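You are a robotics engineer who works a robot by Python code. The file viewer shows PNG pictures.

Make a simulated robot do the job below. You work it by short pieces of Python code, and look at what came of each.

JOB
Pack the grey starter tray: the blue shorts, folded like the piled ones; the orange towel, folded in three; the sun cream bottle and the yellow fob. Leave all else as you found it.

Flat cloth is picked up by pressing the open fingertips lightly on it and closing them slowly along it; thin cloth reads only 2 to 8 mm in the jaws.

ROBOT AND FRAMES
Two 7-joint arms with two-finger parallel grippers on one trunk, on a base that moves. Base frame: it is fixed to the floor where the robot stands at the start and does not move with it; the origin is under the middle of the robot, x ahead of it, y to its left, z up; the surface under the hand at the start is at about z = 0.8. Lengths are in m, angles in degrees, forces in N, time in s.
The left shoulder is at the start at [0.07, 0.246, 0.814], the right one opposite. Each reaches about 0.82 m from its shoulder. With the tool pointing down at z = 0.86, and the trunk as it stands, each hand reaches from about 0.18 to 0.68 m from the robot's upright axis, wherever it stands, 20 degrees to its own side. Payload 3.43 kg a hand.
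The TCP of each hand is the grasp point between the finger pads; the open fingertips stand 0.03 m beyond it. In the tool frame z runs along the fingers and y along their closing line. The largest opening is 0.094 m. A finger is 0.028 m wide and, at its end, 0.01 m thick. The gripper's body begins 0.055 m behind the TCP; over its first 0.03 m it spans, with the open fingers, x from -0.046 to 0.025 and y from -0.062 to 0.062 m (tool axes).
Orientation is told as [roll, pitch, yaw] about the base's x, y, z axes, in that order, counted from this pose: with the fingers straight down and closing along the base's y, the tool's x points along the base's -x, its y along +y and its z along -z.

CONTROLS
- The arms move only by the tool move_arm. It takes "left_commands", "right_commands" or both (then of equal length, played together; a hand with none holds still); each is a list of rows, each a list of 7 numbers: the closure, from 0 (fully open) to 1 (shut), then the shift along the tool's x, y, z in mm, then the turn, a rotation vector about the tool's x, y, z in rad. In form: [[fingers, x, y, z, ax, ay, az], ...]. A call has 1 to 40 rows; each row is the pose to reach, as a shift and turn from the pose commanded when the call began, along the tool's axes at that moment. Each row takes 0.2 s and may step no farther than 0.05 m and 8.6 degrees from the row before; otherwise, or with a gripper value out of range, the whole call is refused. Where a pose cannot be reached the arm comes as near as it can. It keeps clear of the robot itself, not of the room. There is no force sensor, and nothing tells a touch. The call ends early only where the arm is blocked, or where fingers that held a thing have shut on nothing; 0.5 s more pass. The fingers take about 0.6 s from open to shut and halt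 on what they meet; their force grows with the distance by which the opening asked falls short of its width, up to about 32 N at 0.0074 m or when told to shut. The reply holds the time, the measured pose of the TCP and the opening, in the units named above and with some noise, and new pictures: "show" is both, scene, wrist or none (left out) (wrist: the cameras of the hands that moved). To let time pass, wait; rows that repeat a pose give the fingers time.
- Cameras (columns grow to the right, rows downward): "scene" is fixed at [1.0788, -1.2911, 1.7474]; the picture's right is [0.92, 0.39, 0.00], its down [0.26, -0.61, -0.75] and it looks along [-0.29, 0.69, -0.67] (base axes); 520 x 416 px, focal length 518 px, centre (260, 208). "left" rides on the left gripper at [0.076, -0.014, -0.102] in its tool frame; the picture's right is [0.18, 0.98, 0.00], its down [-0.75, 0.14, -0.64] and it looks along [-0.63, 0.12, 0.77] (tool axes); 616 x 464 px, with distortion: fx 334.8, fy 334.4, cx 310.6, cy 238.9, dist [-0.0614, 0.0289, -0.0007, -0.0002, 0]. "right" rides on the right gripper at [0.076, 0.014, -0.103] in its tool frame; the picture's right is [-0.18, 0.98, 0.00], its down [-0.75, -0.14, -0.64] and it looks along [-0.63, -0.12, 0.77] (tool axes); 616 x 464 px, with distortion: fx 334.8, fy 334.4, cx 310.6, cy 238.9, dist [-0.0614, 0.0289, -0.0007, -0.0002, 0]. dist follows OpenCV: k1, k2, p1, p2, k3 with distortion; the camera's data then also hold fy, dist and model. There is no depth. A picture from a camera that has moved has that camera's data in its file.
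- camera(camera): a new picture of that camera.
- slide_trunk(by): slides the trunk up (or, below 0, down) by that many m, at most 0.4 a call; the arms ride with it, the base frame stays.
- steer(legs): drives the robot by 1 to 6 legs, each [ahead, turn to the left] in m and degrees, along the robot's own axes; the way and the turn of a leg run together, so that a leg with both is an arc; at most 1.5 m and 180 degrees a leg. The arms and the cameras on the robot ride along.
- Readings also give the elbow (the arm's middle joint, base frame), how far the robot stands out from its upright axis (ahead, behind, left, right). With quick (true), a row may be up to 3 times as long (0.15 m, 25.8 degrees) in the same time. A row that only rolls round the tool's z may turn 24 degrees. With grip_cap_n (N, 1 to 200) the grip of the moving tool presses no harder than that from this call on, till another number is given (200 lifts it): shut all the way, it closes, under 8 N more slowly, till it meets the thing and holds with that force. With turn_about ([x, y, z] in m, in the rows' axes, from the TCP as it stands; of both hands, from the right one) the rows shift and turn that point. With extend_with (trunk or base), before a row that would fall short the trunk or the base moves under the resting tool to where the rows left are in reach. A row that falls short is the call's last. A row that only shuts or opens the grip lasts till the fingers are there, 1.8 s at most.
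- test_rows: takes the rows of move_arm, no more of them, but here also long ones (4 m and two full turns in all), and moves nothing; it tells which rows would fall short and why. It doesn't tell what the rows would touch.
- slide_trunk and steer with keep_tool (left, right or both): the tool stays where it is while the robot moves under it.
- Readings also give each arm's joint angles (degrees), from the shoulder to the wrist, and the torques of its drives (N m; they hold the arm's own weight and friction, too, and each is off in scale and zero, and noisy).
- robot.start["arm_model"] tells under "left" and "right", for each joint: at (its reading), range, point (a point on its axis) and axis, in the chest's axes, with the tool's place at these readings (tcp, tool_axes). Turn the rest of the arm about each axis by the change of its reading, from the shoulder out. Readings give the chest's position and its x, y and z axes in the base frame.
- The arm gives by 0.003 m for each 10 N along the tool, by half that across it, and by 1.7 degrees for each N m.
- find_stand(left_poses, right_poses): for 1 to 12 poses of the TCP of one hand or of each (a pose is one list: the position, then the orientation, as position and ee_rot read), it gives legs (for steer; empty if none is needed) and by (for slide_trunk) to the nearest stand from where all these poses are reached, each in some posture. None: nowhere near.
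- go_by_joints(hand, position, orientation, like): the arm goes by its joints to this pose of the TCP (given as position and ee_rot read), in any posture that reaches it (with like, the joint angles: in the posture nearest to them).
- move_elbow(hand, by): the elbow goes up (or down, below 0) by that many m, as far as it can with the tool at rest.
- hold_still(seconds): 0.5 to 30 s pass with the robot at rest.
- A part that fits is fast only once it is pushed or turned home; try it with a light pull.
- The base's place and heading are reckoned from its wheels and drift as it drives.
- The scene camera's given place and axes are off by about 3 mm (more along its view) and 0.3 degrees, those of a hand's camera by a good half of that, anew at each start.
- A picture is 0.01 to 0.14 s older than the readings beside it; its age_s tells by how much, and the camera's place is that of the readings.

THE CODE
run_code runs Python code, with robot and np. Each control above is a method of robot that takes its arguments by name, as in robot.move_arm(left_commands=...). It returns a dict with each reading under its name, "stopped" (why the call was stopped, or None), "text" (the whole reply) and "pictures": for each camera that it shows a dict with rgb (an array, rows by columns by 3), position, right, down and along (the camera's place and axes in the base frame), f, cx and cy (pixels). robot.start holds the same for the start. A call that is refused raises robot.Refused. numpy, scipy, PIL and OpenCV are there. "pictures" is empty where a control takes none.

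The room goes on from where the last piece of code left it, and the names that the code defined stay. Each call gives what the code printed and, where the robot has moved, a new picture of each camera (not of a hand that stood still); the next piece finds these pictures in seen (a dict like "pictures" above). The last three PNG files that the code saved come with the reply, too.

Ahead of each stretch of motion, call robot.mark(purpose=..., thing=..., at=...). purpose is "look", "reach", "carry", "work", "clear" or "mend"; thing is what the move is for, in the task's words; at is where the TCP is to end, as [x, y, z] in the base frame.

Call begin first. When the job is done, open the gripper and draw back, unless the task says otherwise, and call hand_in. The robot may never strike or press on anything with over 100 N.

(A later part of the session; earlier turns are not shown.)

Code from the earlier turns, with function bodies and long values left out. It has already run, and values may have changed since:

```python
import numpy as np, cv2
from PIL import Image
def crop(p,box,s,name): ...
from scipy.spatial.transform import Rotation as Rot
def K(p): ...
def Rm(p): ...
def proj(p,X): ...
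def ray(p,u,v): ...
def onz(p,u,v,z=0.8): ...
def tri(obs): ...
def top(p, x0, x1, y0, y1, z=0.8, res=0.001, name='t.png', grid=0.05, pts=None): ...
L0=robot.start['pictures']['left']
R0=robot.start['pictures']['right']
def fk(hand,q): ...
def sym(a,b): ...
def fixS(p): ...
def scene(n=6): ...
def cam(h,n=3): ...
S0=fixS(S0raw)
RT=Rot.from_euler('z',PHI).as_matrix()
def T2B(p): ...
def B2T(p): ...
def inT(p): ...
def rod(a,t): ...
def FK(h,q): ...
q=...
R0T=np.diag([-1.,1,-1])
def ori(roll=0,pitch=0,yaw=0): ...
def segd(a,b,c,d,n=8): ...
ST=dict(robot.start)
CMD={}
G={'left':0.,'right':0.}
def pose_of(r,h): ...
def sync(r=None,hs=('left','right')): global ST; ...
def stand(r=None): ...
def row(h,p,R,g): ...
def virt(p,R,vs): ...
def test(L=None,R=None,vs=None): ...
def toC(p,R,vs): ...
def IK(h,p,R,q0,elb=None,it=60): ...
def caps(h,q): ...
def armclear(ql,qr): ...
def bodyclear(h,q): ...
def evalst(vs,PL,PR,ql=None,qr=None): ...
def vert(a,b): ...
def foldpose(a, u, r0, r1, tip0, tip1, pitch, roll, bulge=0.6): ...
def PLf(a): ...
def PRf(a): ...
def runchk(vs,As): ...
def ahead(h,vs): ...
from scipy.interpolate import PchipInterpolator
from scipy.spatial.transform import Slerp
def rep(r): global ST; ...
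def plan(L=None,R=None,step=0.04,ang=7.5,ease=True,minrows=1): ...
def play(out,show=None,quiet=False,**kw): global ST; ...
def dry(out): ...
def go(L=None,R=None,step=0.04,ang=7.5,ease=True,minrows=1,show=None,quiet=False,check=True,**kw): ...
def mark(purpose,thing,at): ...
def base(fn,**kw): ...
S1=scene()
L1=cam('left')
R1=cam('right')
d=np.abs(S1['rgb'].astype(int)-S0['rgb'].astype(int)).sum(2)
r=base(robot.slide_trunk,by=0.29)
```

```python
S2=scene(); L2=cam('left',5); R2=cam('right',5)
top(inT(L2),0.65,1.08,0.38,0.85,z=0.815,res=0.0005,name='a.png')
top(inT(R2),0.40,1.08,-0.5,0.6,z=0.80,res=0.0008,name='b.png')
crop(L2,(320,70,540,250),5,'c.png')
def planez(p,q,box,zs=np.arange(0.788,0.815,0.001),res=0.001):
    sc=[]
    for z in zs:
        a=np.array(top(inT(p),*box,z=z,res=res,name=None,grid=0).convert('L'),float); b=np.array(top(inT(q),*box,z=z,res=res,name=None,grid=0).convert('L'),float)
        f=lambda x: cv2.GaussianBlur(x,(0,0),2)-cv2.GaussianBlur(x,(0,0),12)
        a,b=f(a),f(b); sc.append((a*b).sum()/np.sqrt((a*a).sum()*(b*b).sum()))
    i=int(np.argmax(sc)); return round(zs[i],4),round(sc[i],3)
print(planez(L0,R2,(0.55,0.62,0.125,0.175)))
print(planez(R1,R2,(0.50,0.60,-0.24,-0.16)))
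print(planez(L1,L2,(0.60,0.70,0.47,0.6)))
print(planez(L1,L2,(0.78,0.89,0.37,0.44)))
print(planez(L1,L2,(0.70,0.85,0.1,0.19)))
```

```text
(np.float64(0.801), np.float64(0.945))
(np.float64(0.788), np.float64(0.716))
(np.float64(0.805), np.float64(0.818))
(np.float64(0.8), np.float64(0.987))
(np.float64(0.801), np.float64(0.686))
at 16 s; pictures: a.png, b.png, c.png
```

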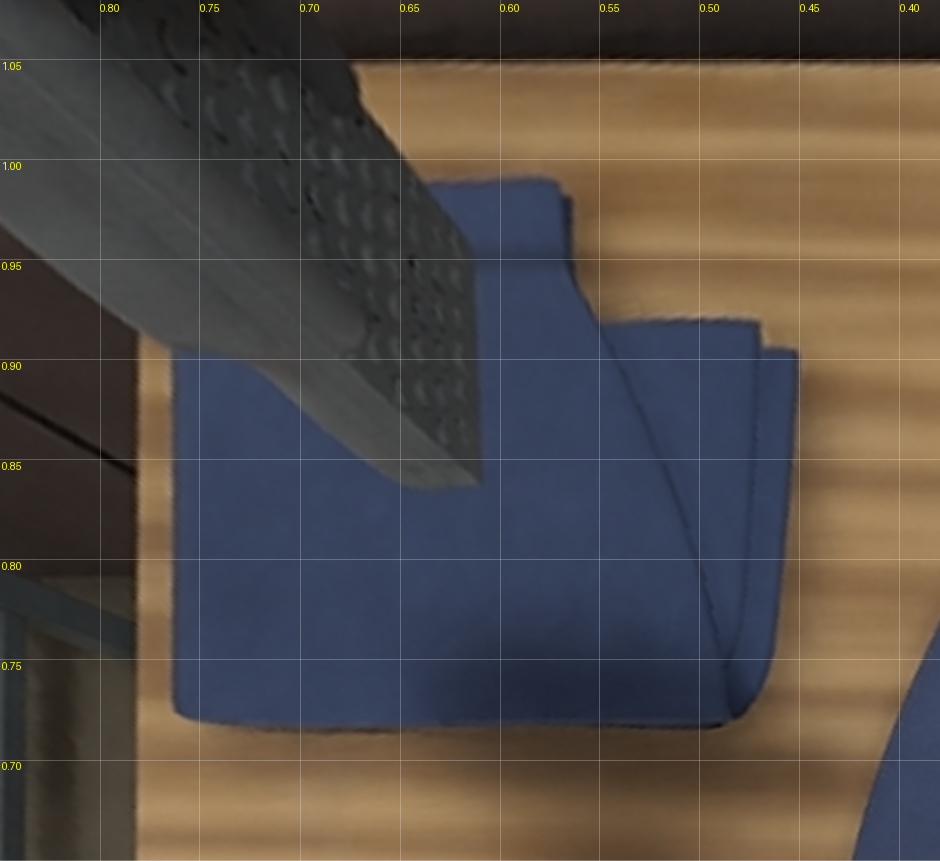

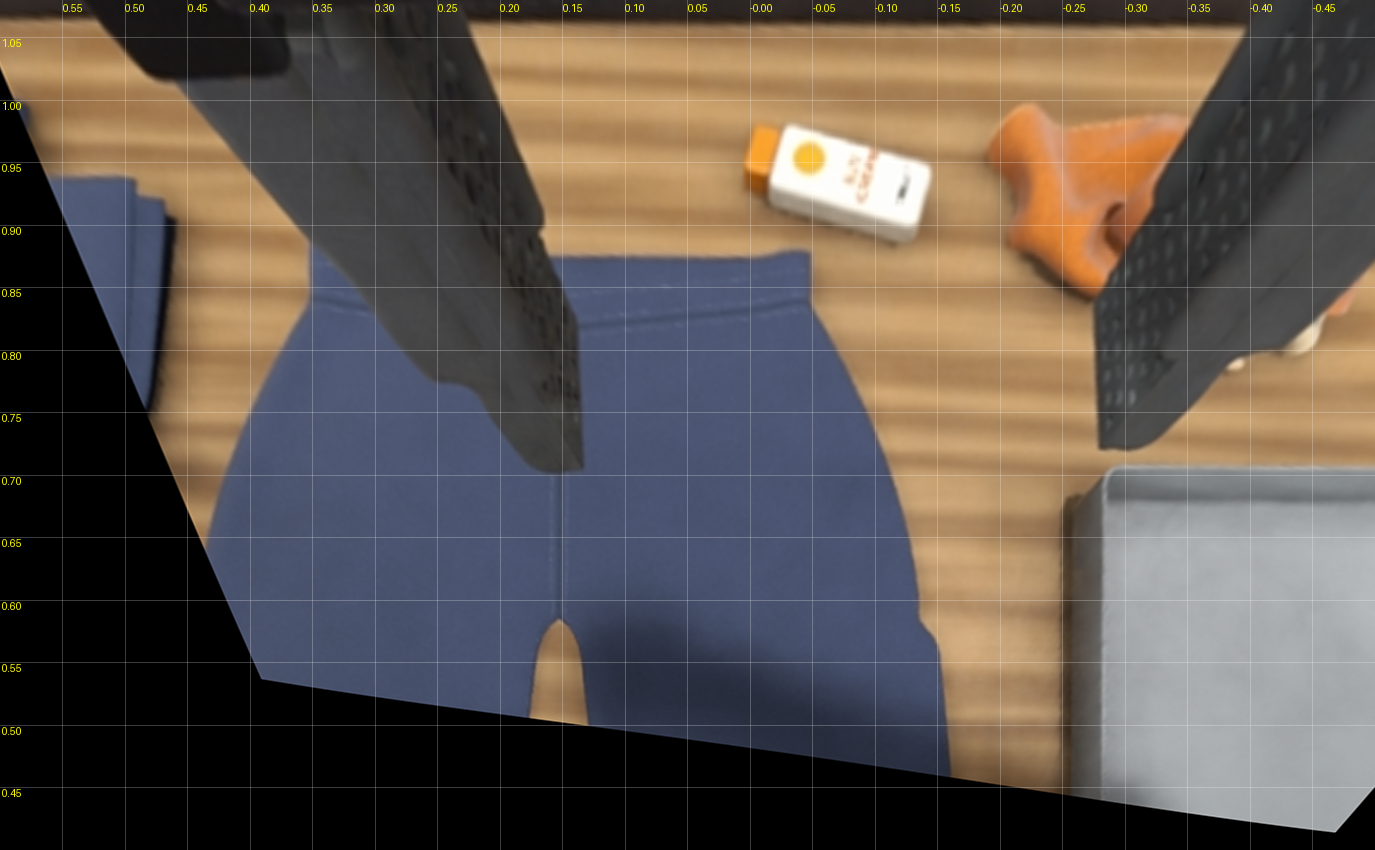

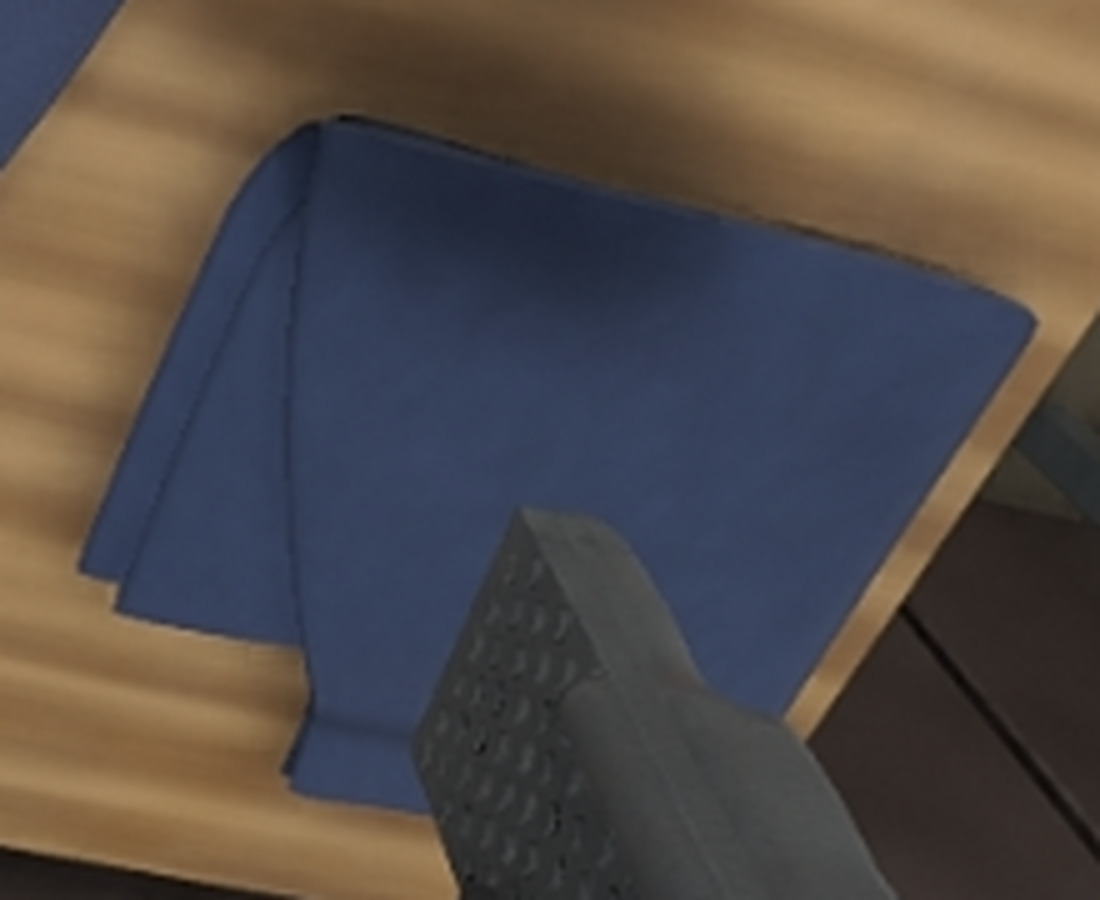

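```python
def gw(w): return 1-w/0.094
mark('reach','blue shorts',[.83,-.05,.835])
r=go(L=[([.52,.16,1.08],ori(),0.2),([.46,-.02,.96],ori(2),gw(.06))],
     R=[([.73,-.05,1.05],ori(0,-18),0.2),([.805,-.05,.90],ori(2,-25),gw(.06))])
q={h:np.radians(ST[h+'_joint angles']) for h in CMD}; print(armclear(q['left'],q['right']))
dry(plan(L=[([.455,-.158,.885],ori(2))]))
```

```text
15 rows; left hand would fall short: row 3, 4, 5, 6, 7, 8, 9, 10, 11, 12, 13, 14, 15 (row 3: the arm would meet the robot's body; short by 0.019 m and 0.0 degrees; another posture of the arm reaches the last pose; with extend_with the robot looks for a place from which the rows are in reach) ; arm clearance 0.13 at 14
Traceback (most recent call last):
  File "code15", line 4, in <module>
    r=go(L=[([.52,.16,1.08],ori(),0.2),([.46,-.02,.96],ori(2),gw(.06))],
  File "code11", line 55, in go
    if check and not dry(o): raise RuntimeError('not in reach')
                             ^^^^^^^^^^^^^^^^^^^^^^^^^^^^^^^^^^
RuntimeError: not in reach
at 16 s; pictures: scene
```

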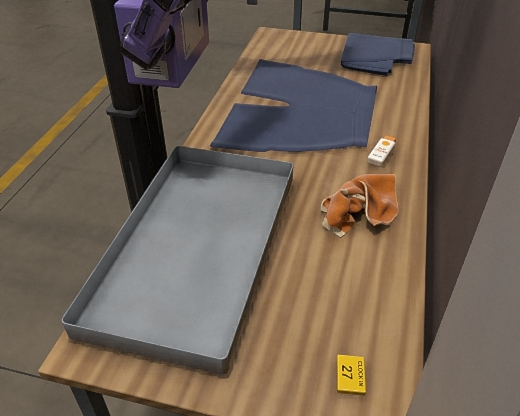

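```python
mark('reach','blue shorts',[.83,-.05,.835])
r=go(R=[([.73,-.05,1.05],ori(0,-18),0.2),([.805,-.05,.90],ori(2,-25),gw(.06))])
def jpath(h,p,R,elb,q0=None,show=True):
    vs=stand(); qa=np.radians(ST[h+'_joint angles']); o='right' if h=='left' else 'left'; qo=np.radians(ST[o+'_joint angles'])
    qb,e=IK(h,*toC(p,R,vs),qa if q0 is None else np.radians(q0),elb=np.array(elb),it=80)
    print('target',np.degrees(qb).round(),round(e,4))
    Rr=Rot.from_euler('z',vs[2],degrees=True).as_matrix()
    for s in np.linspace(0,1,9):
        q=qa+(qb-qa)*s; P,Rq,pts,_=FK(h,q)
        if show: print(round(s,2),(Rr@P+[vs[0],vs[1],vs[3]]).round(3),(Rr@Rq[:,2]).round(2),'arm',round(armclear(*((q,qo) if h=='left' else (qo,q))),3),'body',round(bodyclear(h,q),3))
    return np.degrees(qb)
def gbj(h,p,R,like):
    e=Rot.from_matrix(RT@R@R0T).as_euler('xyz',degrees=True)
    r=robot.go_by_joints(hand=h,position=T2B(p).tolist(),orientation=e.tolist(),like=[float(x) for x in like]); sync(r,(h,)); rep(r); print(r['text'].splitlines()[-1]); return r
qb=jpath('left',[.455,-.15,.91],ori(2),[.25,.42,.1],q0=[100,0,65,100,-60,-80,125])
```

```text
14 rows; every row is in reach ; arm clearance 0.224 at 0
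t 19.4 stopped None stand [0.162 0.028 2.65  1.141]
  left [0.659  0.3457 1.2895] [0.  0.  2.4] err [0.  0.  0.7] w 0.0939 q [159.0, -13.0, -28.0, 67.0, 64.0, -123.0, 23.0] elb [0.35 0.23 1.4 ]
  right [ 0.8048 -0.0495  0.901 ] [  1.7 -25.1   0.4] err [-0.2  0.5  1. ] w 0.0601 q [93.0, 28.0, 75.0, 83.0, -87.0, -74.0, 84.0] elb [ 0.52 -0.31  1.15]
target [103. -20.  76.  87. -50. -89. 126.] 0.0
0.0 [0.654 0.347 1.289] [ 0. -0. -1.] arm 0.385 body 0.168
0.12 [0.673 0.306 1.199] [-0.21  0.13 -0.97] arm 0.299 body 0.164
0.25 [0.674 0.261 1.114] [-0.33  0.28 -0.9 ] arm 0.214 body 0.162
0.38 [0.661 0.21  1.038] [-0.37  0.42 -0.83] arm 0.119 body 0.162
0.5 [0.637 0.153 0.973] [-0.32  0.52 -0.79] arm 0.021 body 0.163
0.62 [0.602 0.086 0.922] [-0.21  0.55 -0.81] arm -0.014 body 0.164
0.75 [0.558 0.011 0.89 ] [-0.1   0.47 -0.87] arm 0.01 body 0.166
0.88 [ 0.507 -0.07   0.884] [-0.03  0.3  -0.95] arm 0.034 body 0.13
1.0 [ 0.455 -0.15   0.91 ] [ 0.    0.03 -1.  ] arm 0.032 body 0.077
at 19 s; pictures: scene, right
```

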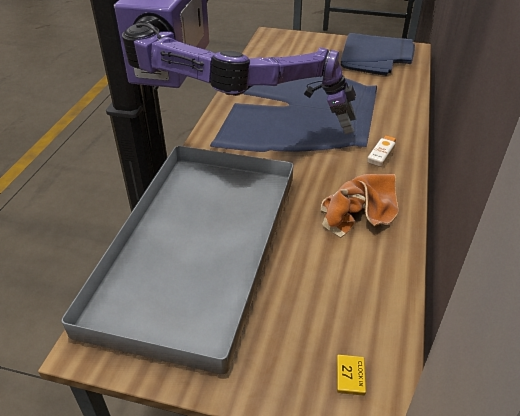

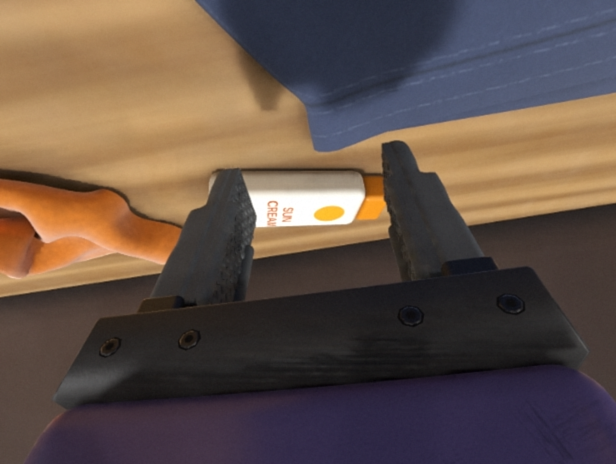

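```python
R3=cam('right')
qb=jpath('left',[.47,.12,.96],ori(2),[.25,.42,.1],q0=[100,10,65,100,-60,-80,125])
q=np.radians(qb); qr=np.radians(ST['right_joint angles'])
qr2,_=IK('right',*toC(*PRf(0),stand()),qr); print(np.degrees(qr2).round())
for p in([.46,0,.92],[.455,-.08,.90],[.455,-.158,.875],[.455,-.158,.83]):
    q,e=IK('left',*toC(p,ori(2),stand()),q); print(p,round(e,4),np.degrees(q).round(),round(armclear(q,qr),3),round(armclear(q,qr2),3))
top(inT(R3),0.72,1.0,-0.2,0.15,z=0.803,res=0.0004,name='a.png',grid=0.02)
top(inT(R0),0.35,0.6,-0.28,0.0,z=0.803,res=0.0004,name='b.png',grid=0.02)
top(inT(R1),0.42,0.7,-0.28,0.0,z=0.803,res=0.0004,name='c.png',grid=0.02)
```

```text
target [117.  36.  69. 134. -51. -88. 116.] 0.0
0.0 [0.654 0.347 1.289] [ 0. -0. -1.] arm 0.385 body 0.168
0.12 [0.646 0.345 1.181] [-0.27 -0.01 -0.96] arm 0.336 body 0.176
0.25 [0.619 0.327 1.092] [-0.48  0.04 -0.87] arm 0.292 body 0.185
0.38 [0.582 0.302 1.024] [-0.6   0.14 -0.79] arm 0.244 body 0.194
0.5 [0.545 0.272 0.978] [-0.62  0.25 -0.74] arm 0.187 body 0.205
0.62 [0.514 0.238 0.949] [-0.54  0.33 -0.77] arm 0.152 body 0.209
0.75 [0.492 0.2   0.936] [-0.4   0.33 -0.86] arm 0.147 body 0.171
0.88 [0.478 0.16  0.939] [-0.21  0.23 -0.95] arm 0.17 body 0.132
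1.0 [0.47 0.12 0.96] [ 0.    0.03 -1.  ] arm 0.203 body 0.101
[ 86.  18.  73.  71. -93. -69.  85.]
[0.46, 0, 0.92] 0.0 [110.   8.  72. 118. -55. -82. 125.] 0.139 0.123
[0.455, -0.08, 0.9] 0.0 [106.  -8.  72. 103. -54. -83. 127.] 0.095 0.065
[0.455, -0.158, 0.875] 0.0 [ 92. -21.  77.  83. -58. -93. 129.] 0.042 0.001
[0.455, -0.158, 0.83] 0.0 [ 82. -21.  75.  81. -66. -94. 128.] 0.071 0.031
at 19 s; pictures: a.png, b.png, c.png
```

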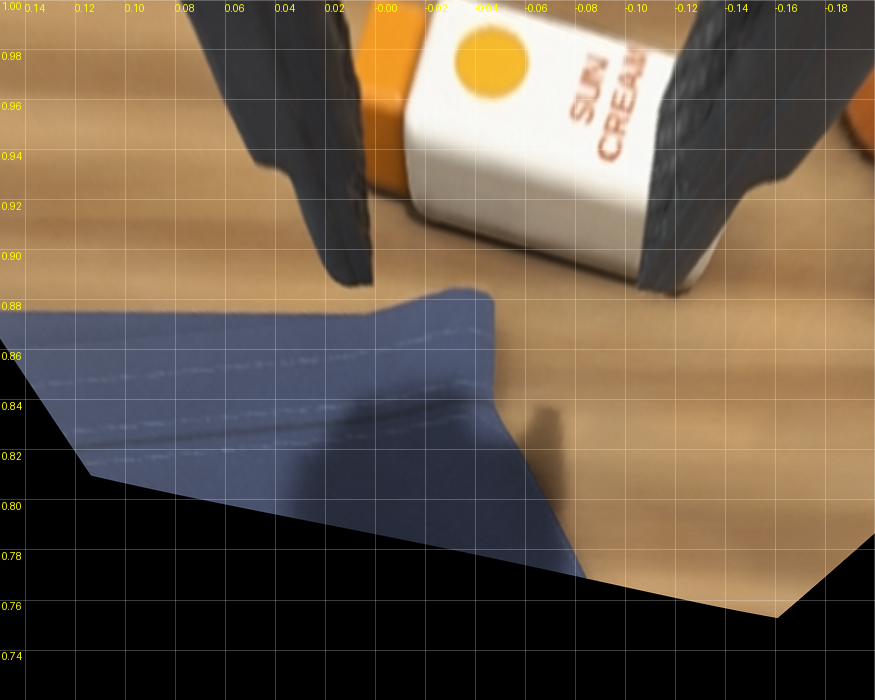

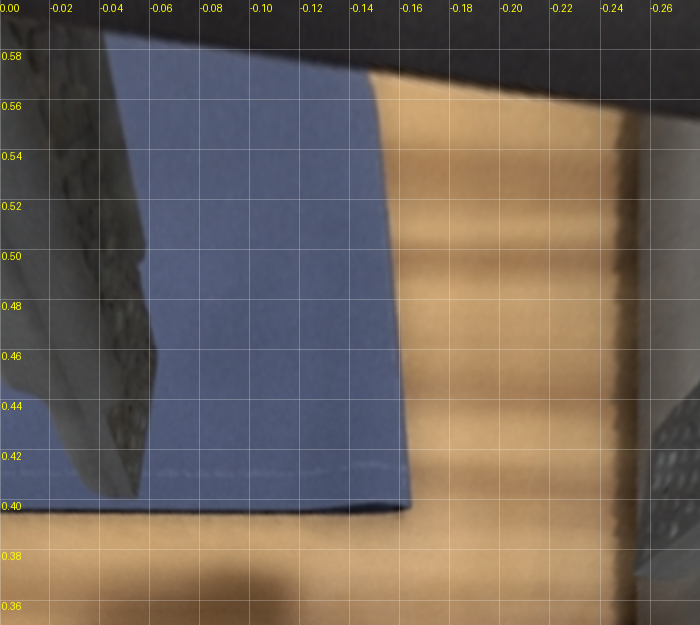

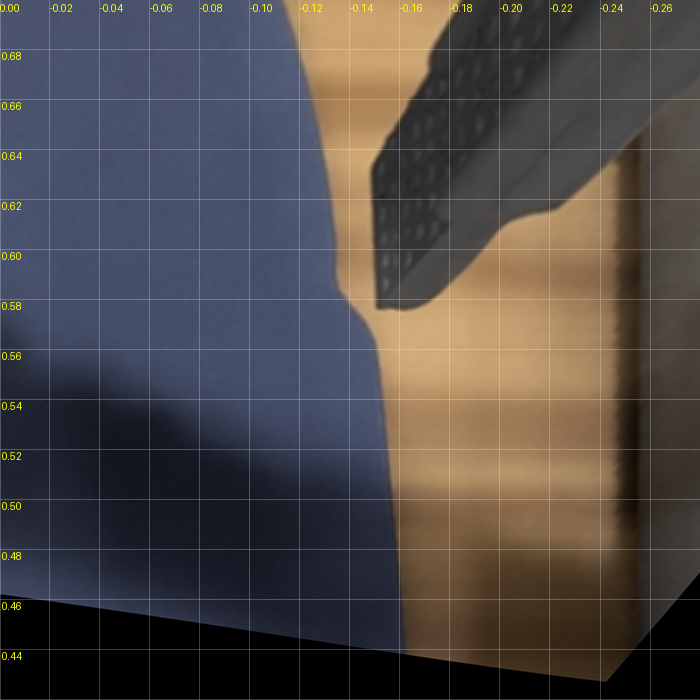

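```python
mark('reach','blue shorts',[.455,-.152,.83])
r=gbj('left',[.47,.12,.96],ori(2),qb)
ql=np.radians(ST['left_joint angles']); qr=np.radians(ST['right_joint angles']); vs=stand()
for dz in(0,0.05,0.08,0.11):
    el=FK('right',qr)[2][3]
    best=None
    for a in np.radians(np.arange(0,90,2)):
        pts=FK('right',qr)[2]; ax=(pts[5]-pts[1]); ax/=np.linalg.norm(ax)
        for sg in(1,-1):
            e2=pts[1]+rod(ax,sg*a)@(el-pts[1])
            if best is None and e2[2]>=el[2]+dz: best=e2
    if best is None: continue
    q1,_=IK('right',*toC(*CMD['right'],vs),qr,elb=best); q2,_=IK('right',*toC(*PRf(0),vs),q1)
    o=[]; q=ql
    for p in([.46,0,.92],[.455,-.10,.89],[.455,-.152,.865],[.455,-.152,.83]):
        q,e=IK('left',*toC(p,ori(2),vs),q); o.append((round(armclear(q,q1),3),round(armclear(q,q2),3)))
    print(dz,np.degrees(q1).round(),np.array(o).tolist())
```

```text
t 22.3 stopped None stand [0.162 0.028 2.65  1.141]
  left [0.4701 0.1203 0.9602] [ 2.1  0.  -0. ] err [0. 0. 0.] w 0.0939 q [118.0, 36.0, 69.0, 135.0, -51.0, -88.0, 116.0] elb [0.45 0.43 1.25]
  right [ 0.805  -0.0493  0.9017] [  1.8 -25.2   0.4] err [-0.   0.7  1.7] w 0.0601 q [93.0, 28.0, 75.0, 83.0, -87.0, -74.0, 84.0] elb [ 0.52 -0.31  1.15]
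chest axes: [[0.9824, 0.1867, 0.0], [-0.1867, 0.9824, -0.0002], [0.0, 0.0002, 1.0]]
0 [ 93.  28.  75.  82. -87. -73.  84.] [[0.142, 0.123], [0.083, 0.048], [0.052, 0.012], [0.075, 0.035]]
0.05 [106.  22.  56.  82. -78. -60.  82.] [[0.137, 0.116], [0.086, 0.046], [0.064, 0.023], [0.091, 0.052]]
0.08 [112.  17.  45.  82. -71. -51.  79.] [[0.131, 0.106], [0.086, 0.043], [0.071, 0.03], [0.1, 0.062]]
0.11 [119.   9.  34.  82. -61. -41.  74.] [[0.121, 0.091], [0.085, 0.04], [0.078, 0.037], [0.107, 0.071]]
at 22 s; pictures: scene, left
```

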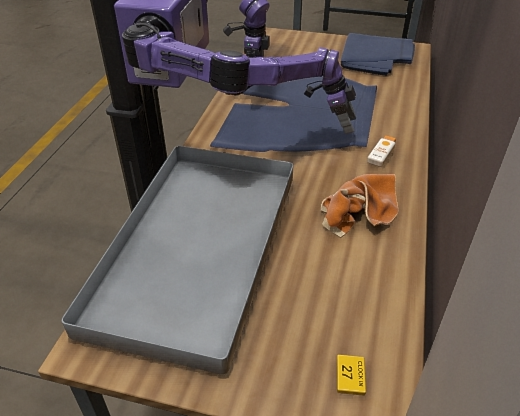

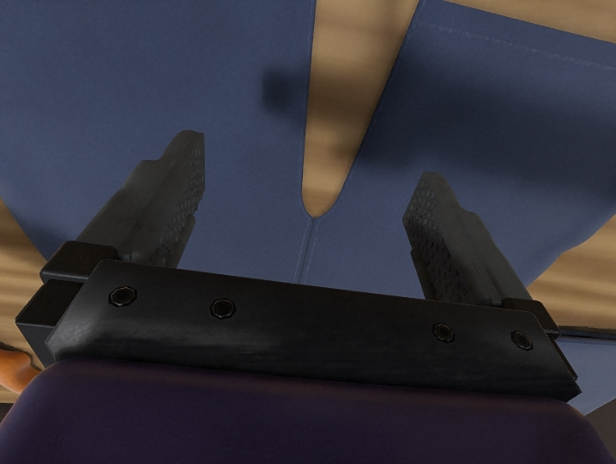

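```python
r=go(L=[([.46,0,.91],ori(2),gw(.07)),([.455,-.11,.875],ori(2),gw(.055)),([.455,-.152,.852],ori(2),gw(.052))])
q={h:np.radians(ST[h+'_joint angles']) for h in CMD}; print(armclear(q['left'],q['right']))
L4=cam('left'); S4=scene()
top(inT(L4),0.36,0.6,-0.28,0.0,z=0.803,res=0.0004,name='a.png',grid=0.02)
crop(S4,(140,0,400,200),4,'b.png')
```

```text
9 rows; every row is in reach ; arm clearance 0.06 at 8
t 24.5 stopped None stand [0.162 0.028 2.65  1.141]
  left [ 0.4552 -0.153   0.8526] [2.1 0.2 0.2] err [ 0.2 -1.   0.6] w 0.0519 q [98.0, -23.0, 70.0, 84.0, -55.0, -83.0, 124.0] elb [0.49 0.15 1.16]
  right [ 0.805  -0.0497  0.9013] [  1.8 -25.2   0.4] err [0.  0.3 1.3] w 0.0601 q [93.0, 28.0, 75.0, 83.0, -87.0, -74.0, 84.0] elb [ 0.52 -0.31  1.15]
0.05882888395509919
at 25 s; pictures: scene, left, a.png, b.png
```

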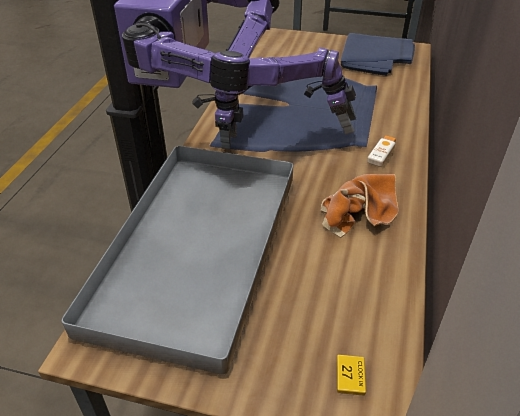

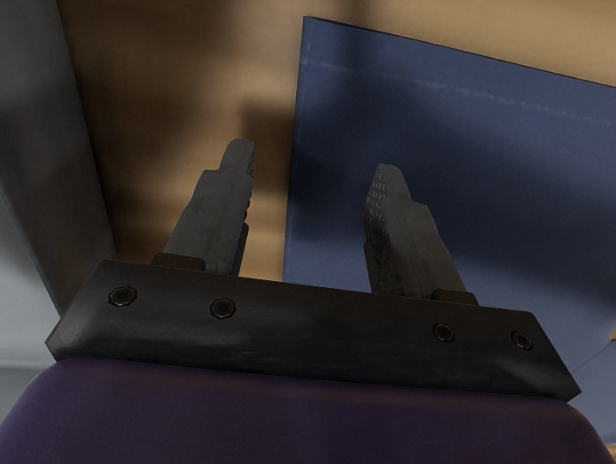

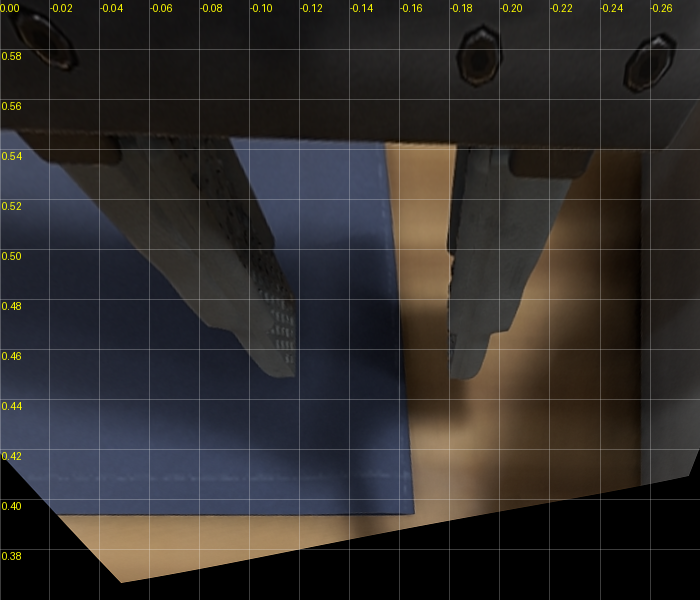

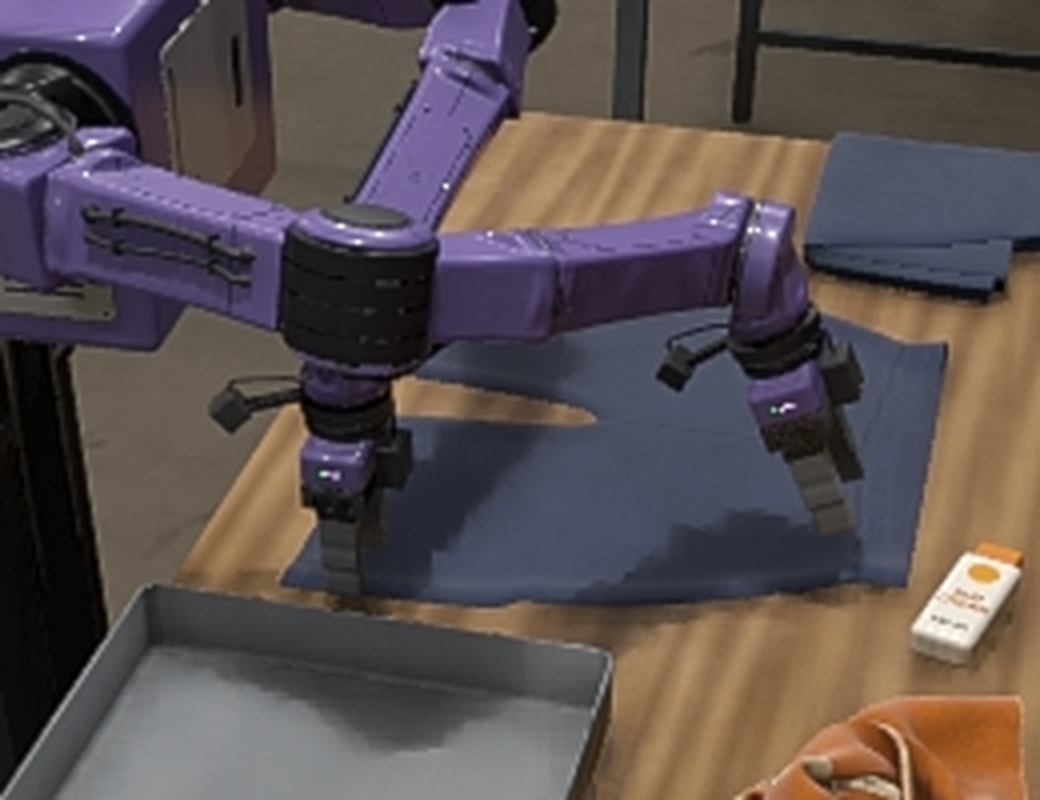

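```python
def tipp(tip,R): return np.array(tip,float)-0.03*R[:,2]
def force(h,r1,r0):
    q=np.radians(r1[h+'_joint angles']); P,R,pts,ax=FK(h,q); J=np.cross(ax,P-pts)
    dt=np.array(r1[h+'_joint torques'])-np.array(r0[h+'_joint torques'])
    return np.linalg.lstsq(J,dt,rcond=None)[0].round(1)
Rr_=ori(2,-25)
rprev=ST
r=go(L=[([.455,-.152,.838],ori(2),gw(.052)),([.455,-.152,.8298],ori(2),gw(.052))],
     R=[(tipp([.84,-.043,.818],Rr_),Rr_,gw(.056)),(tipp([.842,-.043,.8045],Rr_),Rr_,gw(.056))],step=0.018)
print(force('left',r,rprev),r['left_joint torques'],rprev['left_joint torques']); print(r['right_joint torques'],rprev['right_joint torques'])
q={h:np.radians(ST[h+'_joint angles']) for h in CMD}; print(armclear(q['left'],q['right']))
```

```text
6 rows; every row is in reach ; arm clearance 0.041 at 4
t 26.3 stopped None stand [0.162 0.028 2.65  1.142]
  left [ 0.4553 -0.153   0.8315] [2.  0.1 0.2] err [ 0.3 -1.   1.7] w 0.0519 q [91.0, -22.0, 70.0, 82.0, -61.0, -85.0, 126.0] elb [0.49 0.15 1.14]
  right [ 0.8289 -0.0436  0.8347] [  2.  -25.3   0.3] err [-0.4  0.4  3. ] w 0.0568 q [84.0, 21.0, 75.0, 70.0, -93.0, -66.0, 78.0] elb [ 0.53 -0.28  1.11]
[-2.1 -3.7 -5.1] [10.79, -0.27, 6.87, -0.07, 0.14, -0.01, 0.03] [11.5, 2.7, 7.89, -0.54, -0.03, -0.11, 0.03]
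[16.69, 0.16, 6.99, -0.3, -0.17, 0.08, -0.05] [19.3, 0.48, 8.99, -1.12, -0.31, 0.09, -0.07]
0.04089269355078959
at 26 s; pictures: scene, right, left
```

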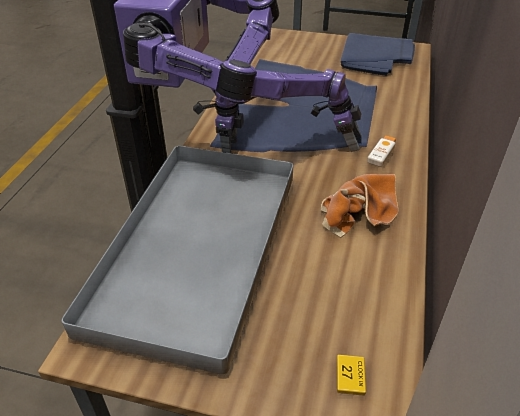

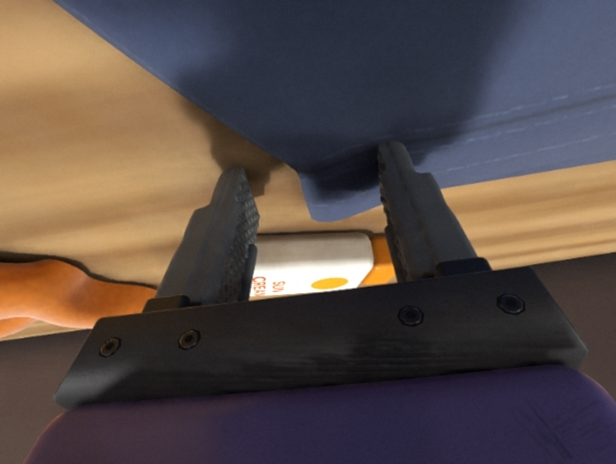

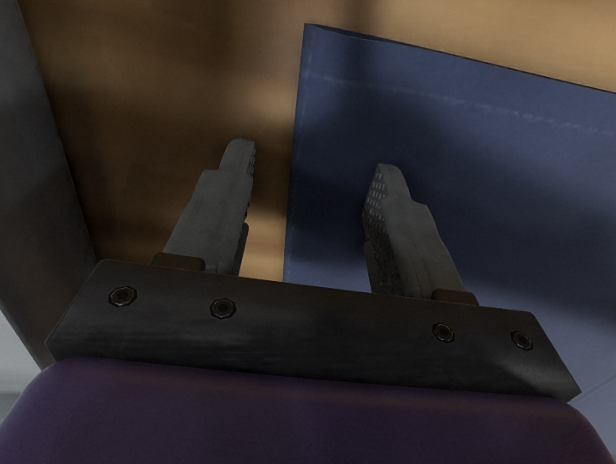

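```python
def pinch(d,n=7,hold=2,**kw):
    o={}
    for h,s in d.items():
        p,R=CMD[h]; g0=G[h]
        o[h]=[(p+np.array(s)*min(1,(i+1)/n),R,g0+(1-g0)*min(1,(i+1)/n)) for i in range(n+hold)]
    return play(o,**kw)
r=pinch({'left':[0,0.016,0],'right':[0,0.018,0]},hold=1)
```

```text
t 28.0 stopped None stand [0.162 0.028 2.55  1.142]
  left [ 0.4548 -0.138   0.8324] [ 2.  -0.3  0.3] err [-0.2 -2.   2.6] w 0.0067 q [92.0, -19.0, 69.0, 87.0, -62.0, -84.0, 127.0] elb [0.49 0.17 1.14]
  right [ 0.8285 -0.0264  0.8354] [  2.1 -25.3   0.1] err [-0.9 -0.3  3.7] w 0.0085 q [85.0, 18.0, 74.0, 68.0, -92.0, -66.0, 80.0] elb [ 0.53 -0.27  1.11]
at 28 s; pictures: scene, right, left
```

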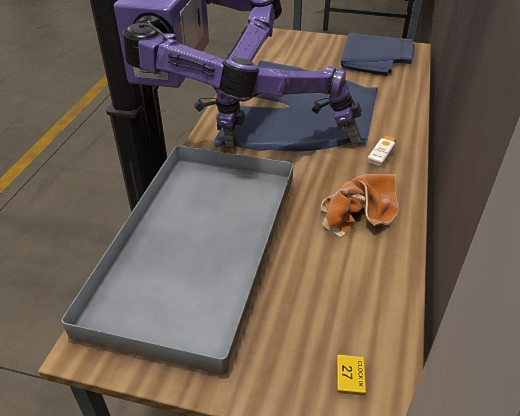

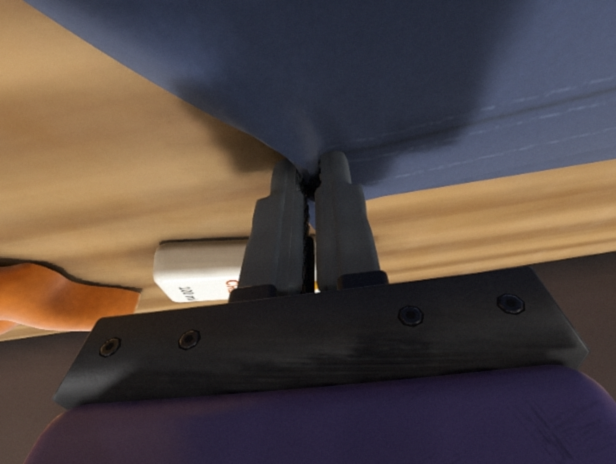

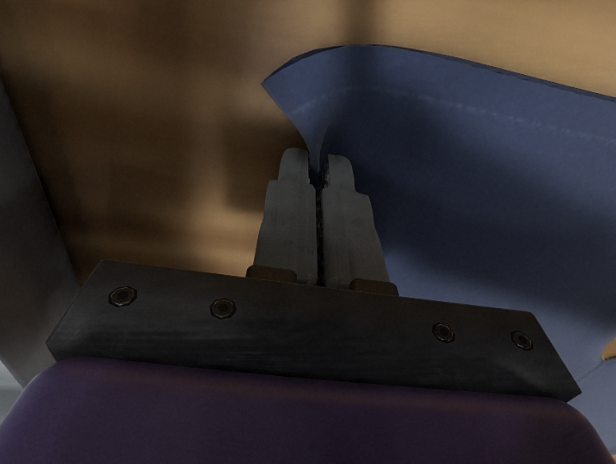

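```python
def PLf(a): return foldpose(a,.455,.285,.28,.801,.815,0,np.interp(a,[0,90,180],[2,0,-35]))
def PRf(a): return foldpose(a,.840,.174,.168,.806,.818,np.interp(a,[0,90,180],[-25,-32,-25]),np.interp(a,[0,90,180],[2,8,-20]))
As=[8,20,35,50,70,90]
print([PLf(a)[0].round(3).tolist() for a in As]); print([PRf(a)[0].round(3).tolist() for a in As])
mark('work','blue shorts',PLf(180)[0])
r=go(L=[PLf(a) for a in As],R=[PRf(a) for a in As],step=0.028)
S5=scene(); crop(S5,(160,0,420,200),4,'a.png')
```

```text
[[0.455, -0.12, 0.869], [0.455, -0.092, 0.92], [0.455, -0.053, 0.975], [0.455, -0.008, 1.021], [0.455, 0.064, 1.07], [0.455, 0.149, 1.109]]
[[0.827, -0.016, 0.856], [0.827, 0.001, 0.887], [0.826, 0.024, 0.921], [0.826, 0.051, 0.949], [0.825, 0.094, 0.978], [0.824, 0.145, 1.001]]
17 rows; every row is in reach ; arm clearance 0.041 at 1
t 32.1 stopped None stand [0.162 0.028 2.65  1.141]
  left [0.4551 0.149  1.1084] [-0.  -0.1  0.1] err [ 0.1 -0.  -0.8] w 0.0027 q [124.0, 47.0, 90.0, 133.0, -18.0, -114.0, 122.0] elb [0.4  0.48 1.26]
  right [0.8238 0.1446 1.0022] [  8.2 -32.1  -0.1] err [-0.4 -0.2  0.8] w 0.0084 q [97.0, -4.0, 82.0, 54.0, -83.0, -76.0, 85.0] elb [ 0.53 -0.16  1.17]
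at 33 s; pictures: scene, right, left, a.png
```

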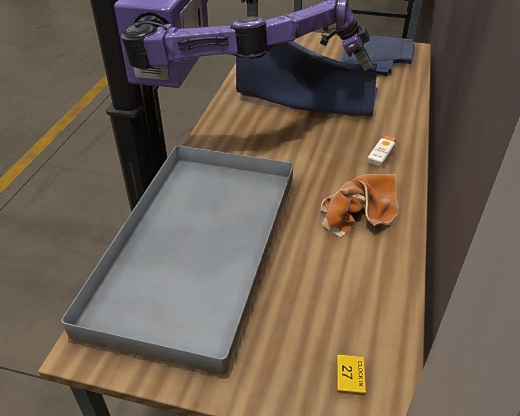

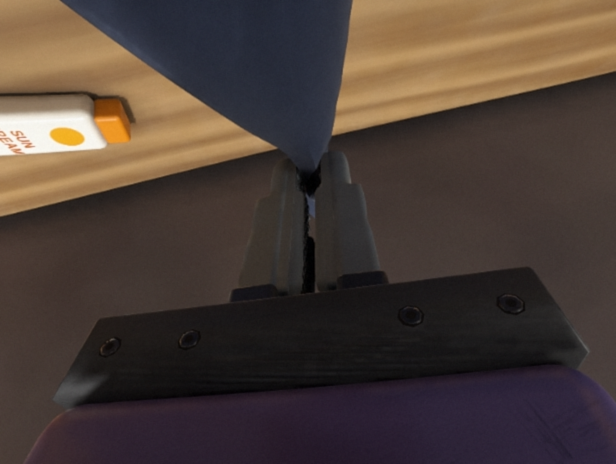

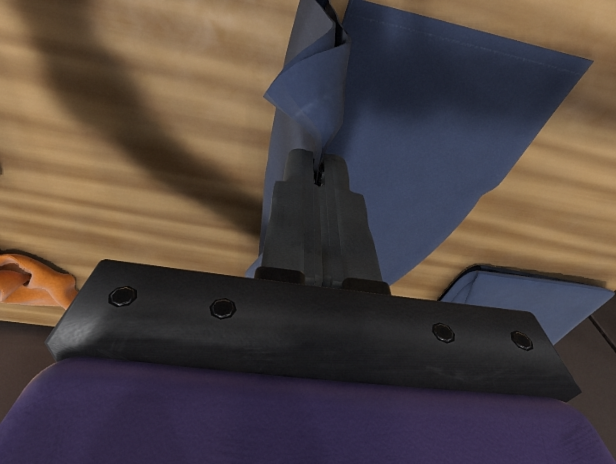

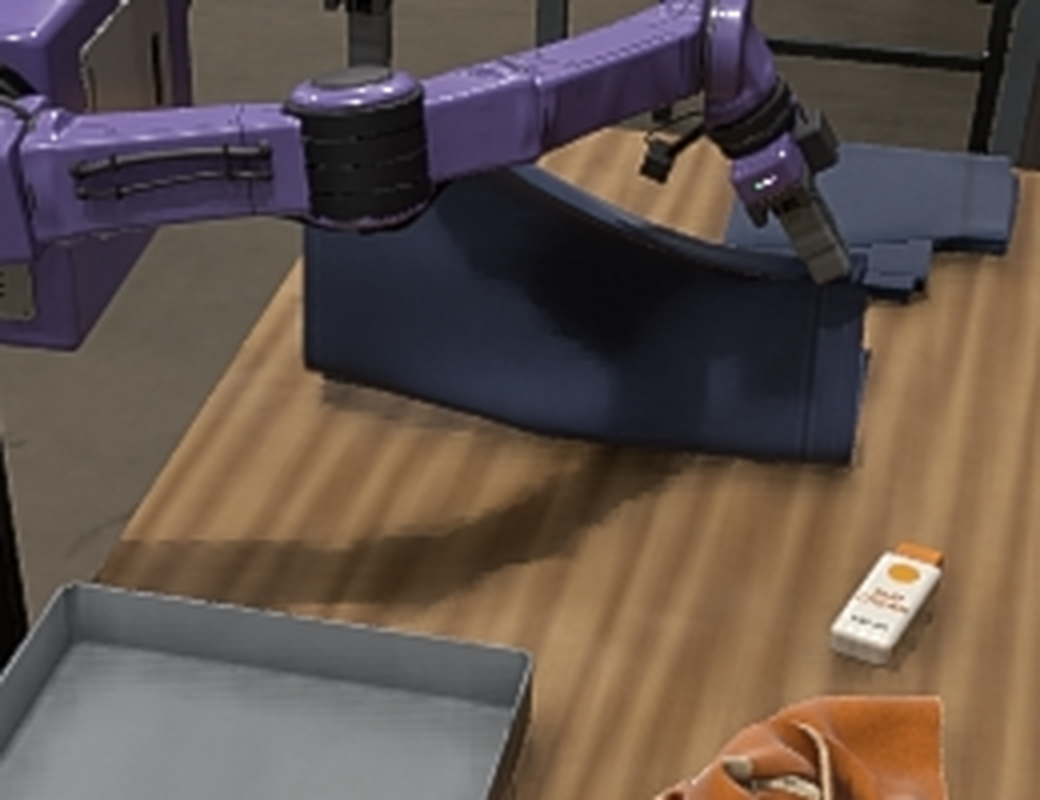

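```python
r=robot.steer(legs=[[0.06,35]],keep_tool='both'); rep(r); print(r['text'].splitlines()[-2:]); sync(r)
As=[110,130,148,162,172]
print([PLf(a)[0].round(3).tolist() for a in As]); print([PRf(a)[0].round(3).tolist() for a in As])
dry(plan(L=[PLf(a) for a in As+[180]],R=[PRf(a) for a in As+[180]],step=0.028))
```

```text
t 38.9 stopped None stand [ 0.223  0.049 36.55   1.141]
  left [0.4561 0.1454 1.1087] [-0.1  0.  -0.5] err [ 1.1 -3.6 -0.5] w 0.0027 q [118.0, 9.0, 99.0, 114.0, -24.0, -110.0, 106.0] elb [0.32 0.45 1.28]
  right [0.8249 0.1376 1.0022] [  7.8 -32.1  -0.4] err [ 0.7 -7.3  0.8] w 0.0084 q [112.0, 64.0, 69.0, 118.0, -87.0, -92.0, 120.0] elb [ 0.69 -0.22  1.19]
['chest position: [0.2109, 0.0795, 1.1408]', 'chest axes: [[0.7062, 0.7081, -0.0002], [-0.7081, 0.7062, 0.0003], [0.0004, -0.0001, 1.0]]']
[[0.455, 0.238, 1.072], [0.455, 0.312, 1.025], [0.455, 0.368, 0.97], [0.455, 0.405, 0.919], [0.455, 0.428, 0.877]]
[[0.825, 0.199, 0.98], [0.826, 0.245, 0.952], [0.826, 0.279, 0.92], [0.827, 0.302, 0.89], [0.828, 0.316, 0.865]]
17 rows; every row is in reach ; arm clearance 0.168 at 0
at 39 s; pictures: scene, right, left
```

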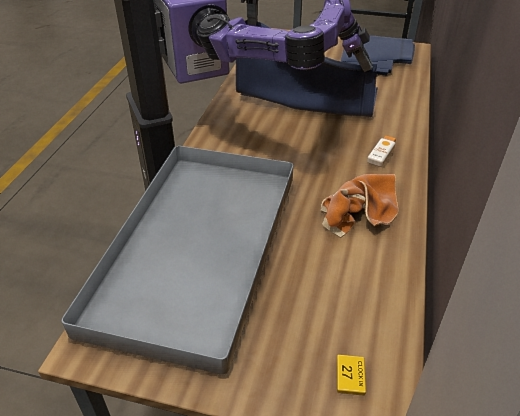

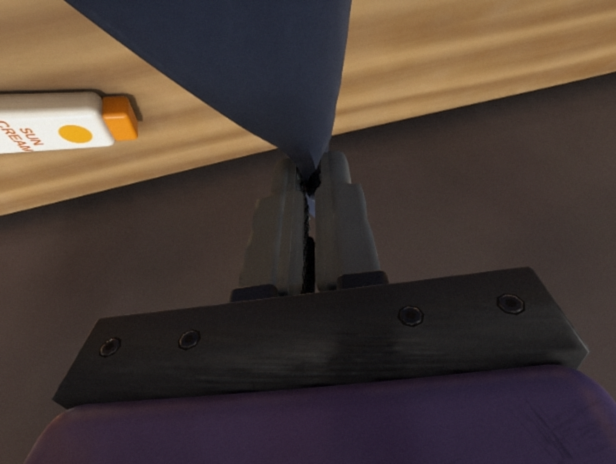

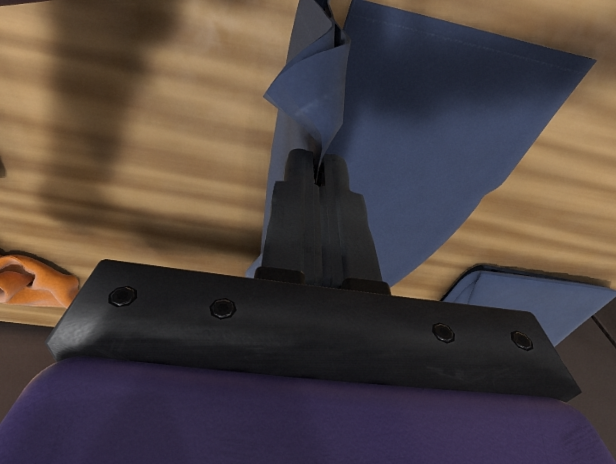

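```python
print('lower hem corner',B2T(onz(seen['left'],597,60,0.803)).round(3))
As=[110,130,148,160,168]
r=go(L=[PLf(a) for a in As],R=[PRf(a) for a in As],step=0.028)
S5=scene(); L5=cam('left'); R5=cam('right')
crop(S5,(200,0,420,160),5,'a.png')
top(inT(L5),0.3,0.95,0.05,0.6,z=0.805,res=0.0007,name='b.png')
```

```text
lower hem corner [0.402 0.461 0.803]
15 rows; every row is in reach ; arm clearance 0.168 at 0
t 43.2 stopped None stand [ 0.223  0.049 36.55   1.141]
  left [0.4547 0.4199 0.894 ] [-30.1  -0.2  -0.1] err [-0.3  0.9 -0.1] w 0.0027 q [67.0, 58.0, 103.0, 111.0, -45.0, -97.0, 41.0] elb [0.12 0.57 1.08]
  right [0.8274 0.3107 0.8756] [-16.3 -26.    0.1] err [-0.   0.2 -0. ] w 0.0085 q [93.0, 8.0, 64.0, 55.0, -68.0, -102.0, 122.0] elb [0.66 0.05 1.14]
at 44 s; pictures: scene, right, left, a.png, b.png
```

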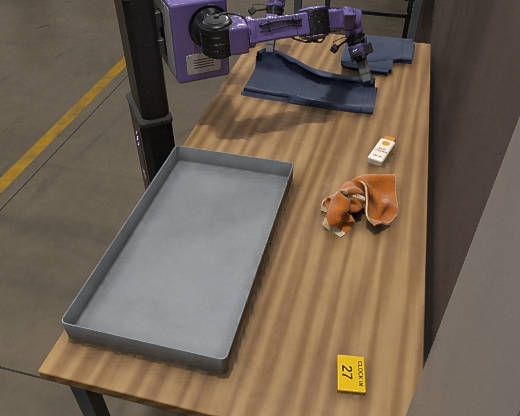

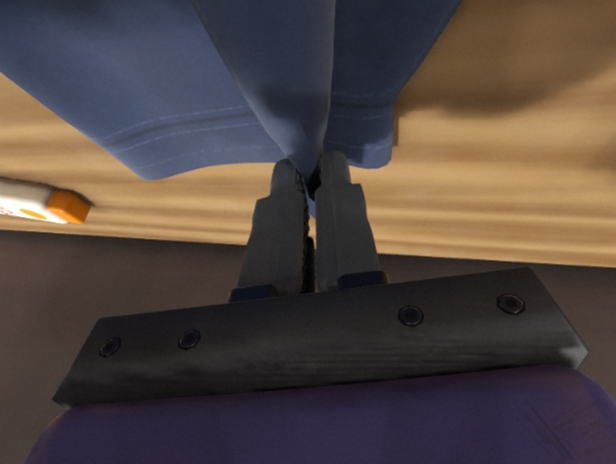

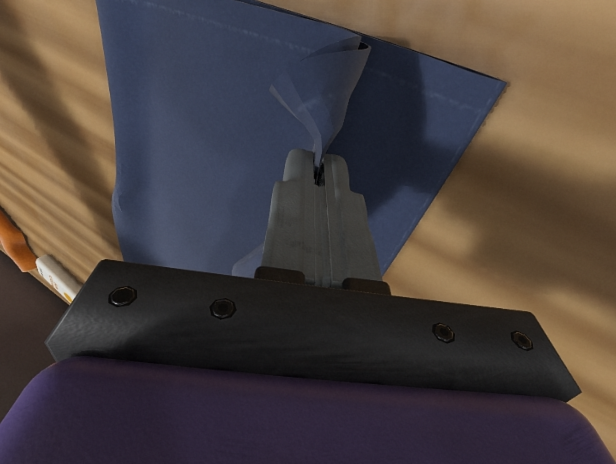

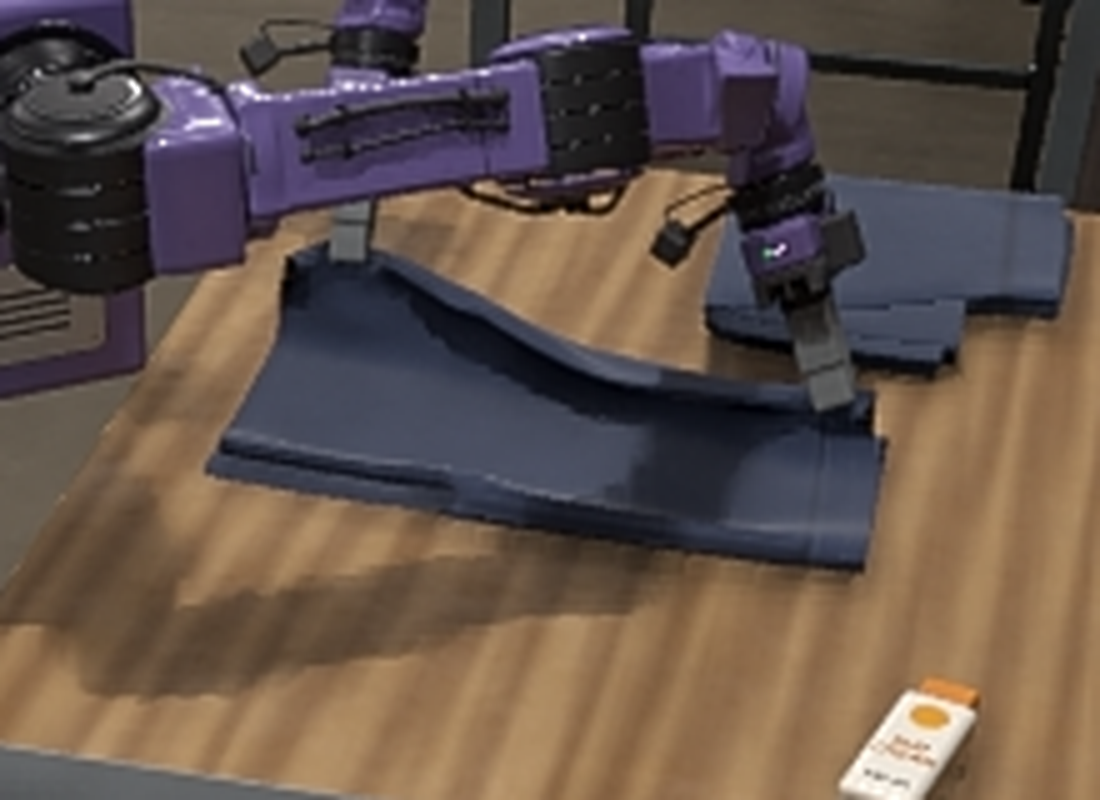

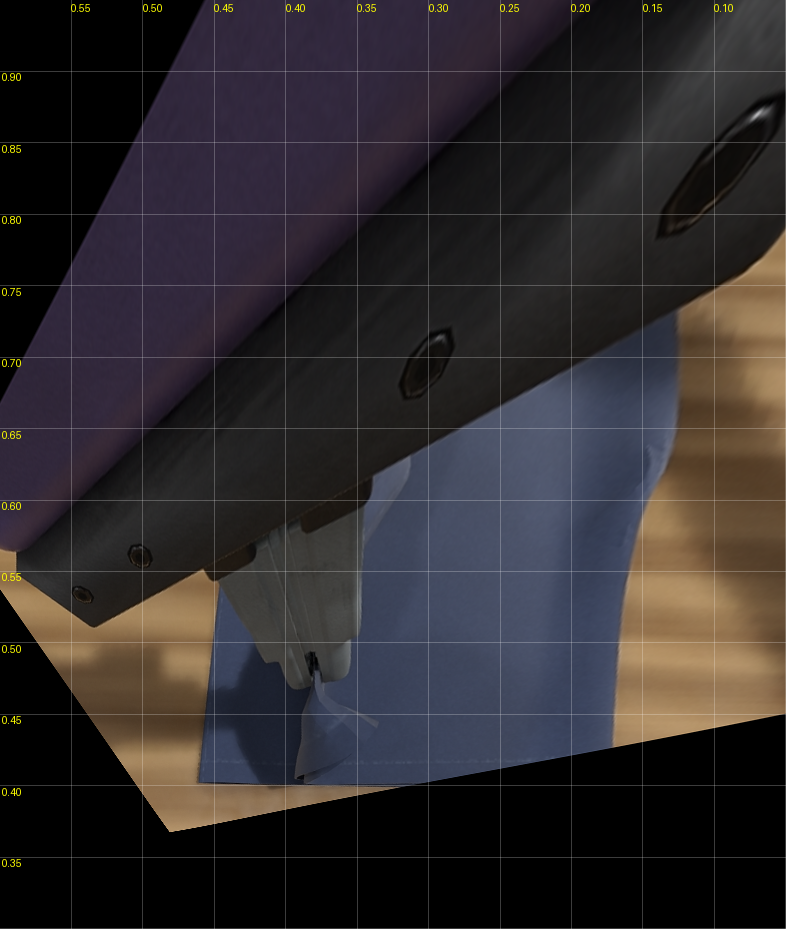

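```python
RL=ori(-45,0); RR=ori(-28,-25)
r=go(L=[(tipp([.455,.424,.845],ori(-38)),ori(-38)),(tipp([.455,.436,.826],RL),RL)],
     R=[(tipp([.841,.313,.835],ori(-22,-25)),ori(-22,-25)),(tipp([.841,.320,.824],RR),RR)],step=0.02)
mark('clear','blue shorts',[.455,.50,.93])
r=go(L=[(tipp([.455,.440,.828],RL),RL,gw(.035)),(tipp([.455,.475,.842],RL),RL,gw(.045)),(tipp([.45,.50,.91],ori(-20)),ori(-20),gw(.05))],
     R=[(tipp([.841,.323,.825],RR),RR,gw(.035)),(tipp([.838,.352,.840],ori(-15,-25)),ori(-15,-25),gw(.045)),(tipp([.80,.33,.93],ori(0,-15)),ori(0,-15),gw(.05))],step=0.025)
S6=scene(); L6=cam('left'); R6=cam('right')
crop(S6,(200,0,420,160),5,'a.png')
top(inT(S6),0.3,0.95,0.0,0.6,z=0.808,res=0.0007,name='b.png')
```

```text
5 rows; right hand would fall short: row 4, 5 (row 4: the arm is stretched; short by 0.004 m and 2.0 degrees; the last pose is in reach with the trunk moved by -0.15 m; with extend_with the robot looks for a place from which the rows are in reach) ; arm clearance 0.21 at 0
Traceback (most recent call last):
  File "code25", line 3, in <module>
    r=go(L=[(tipp([.455,.424,.845],ori(-38)),ori(-38)),(tipp([.455,.436,.826],RL),RL)],
  File "code11", line 55, in go
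    if check and not dry(o): raise RuntimeError('not in reach')
                             ^^^^^^^^^^^^^^^^^^^^^^^^^^^^^^^^^^
RuntimeError: not in reach
at 44 s; pictures: scene
```

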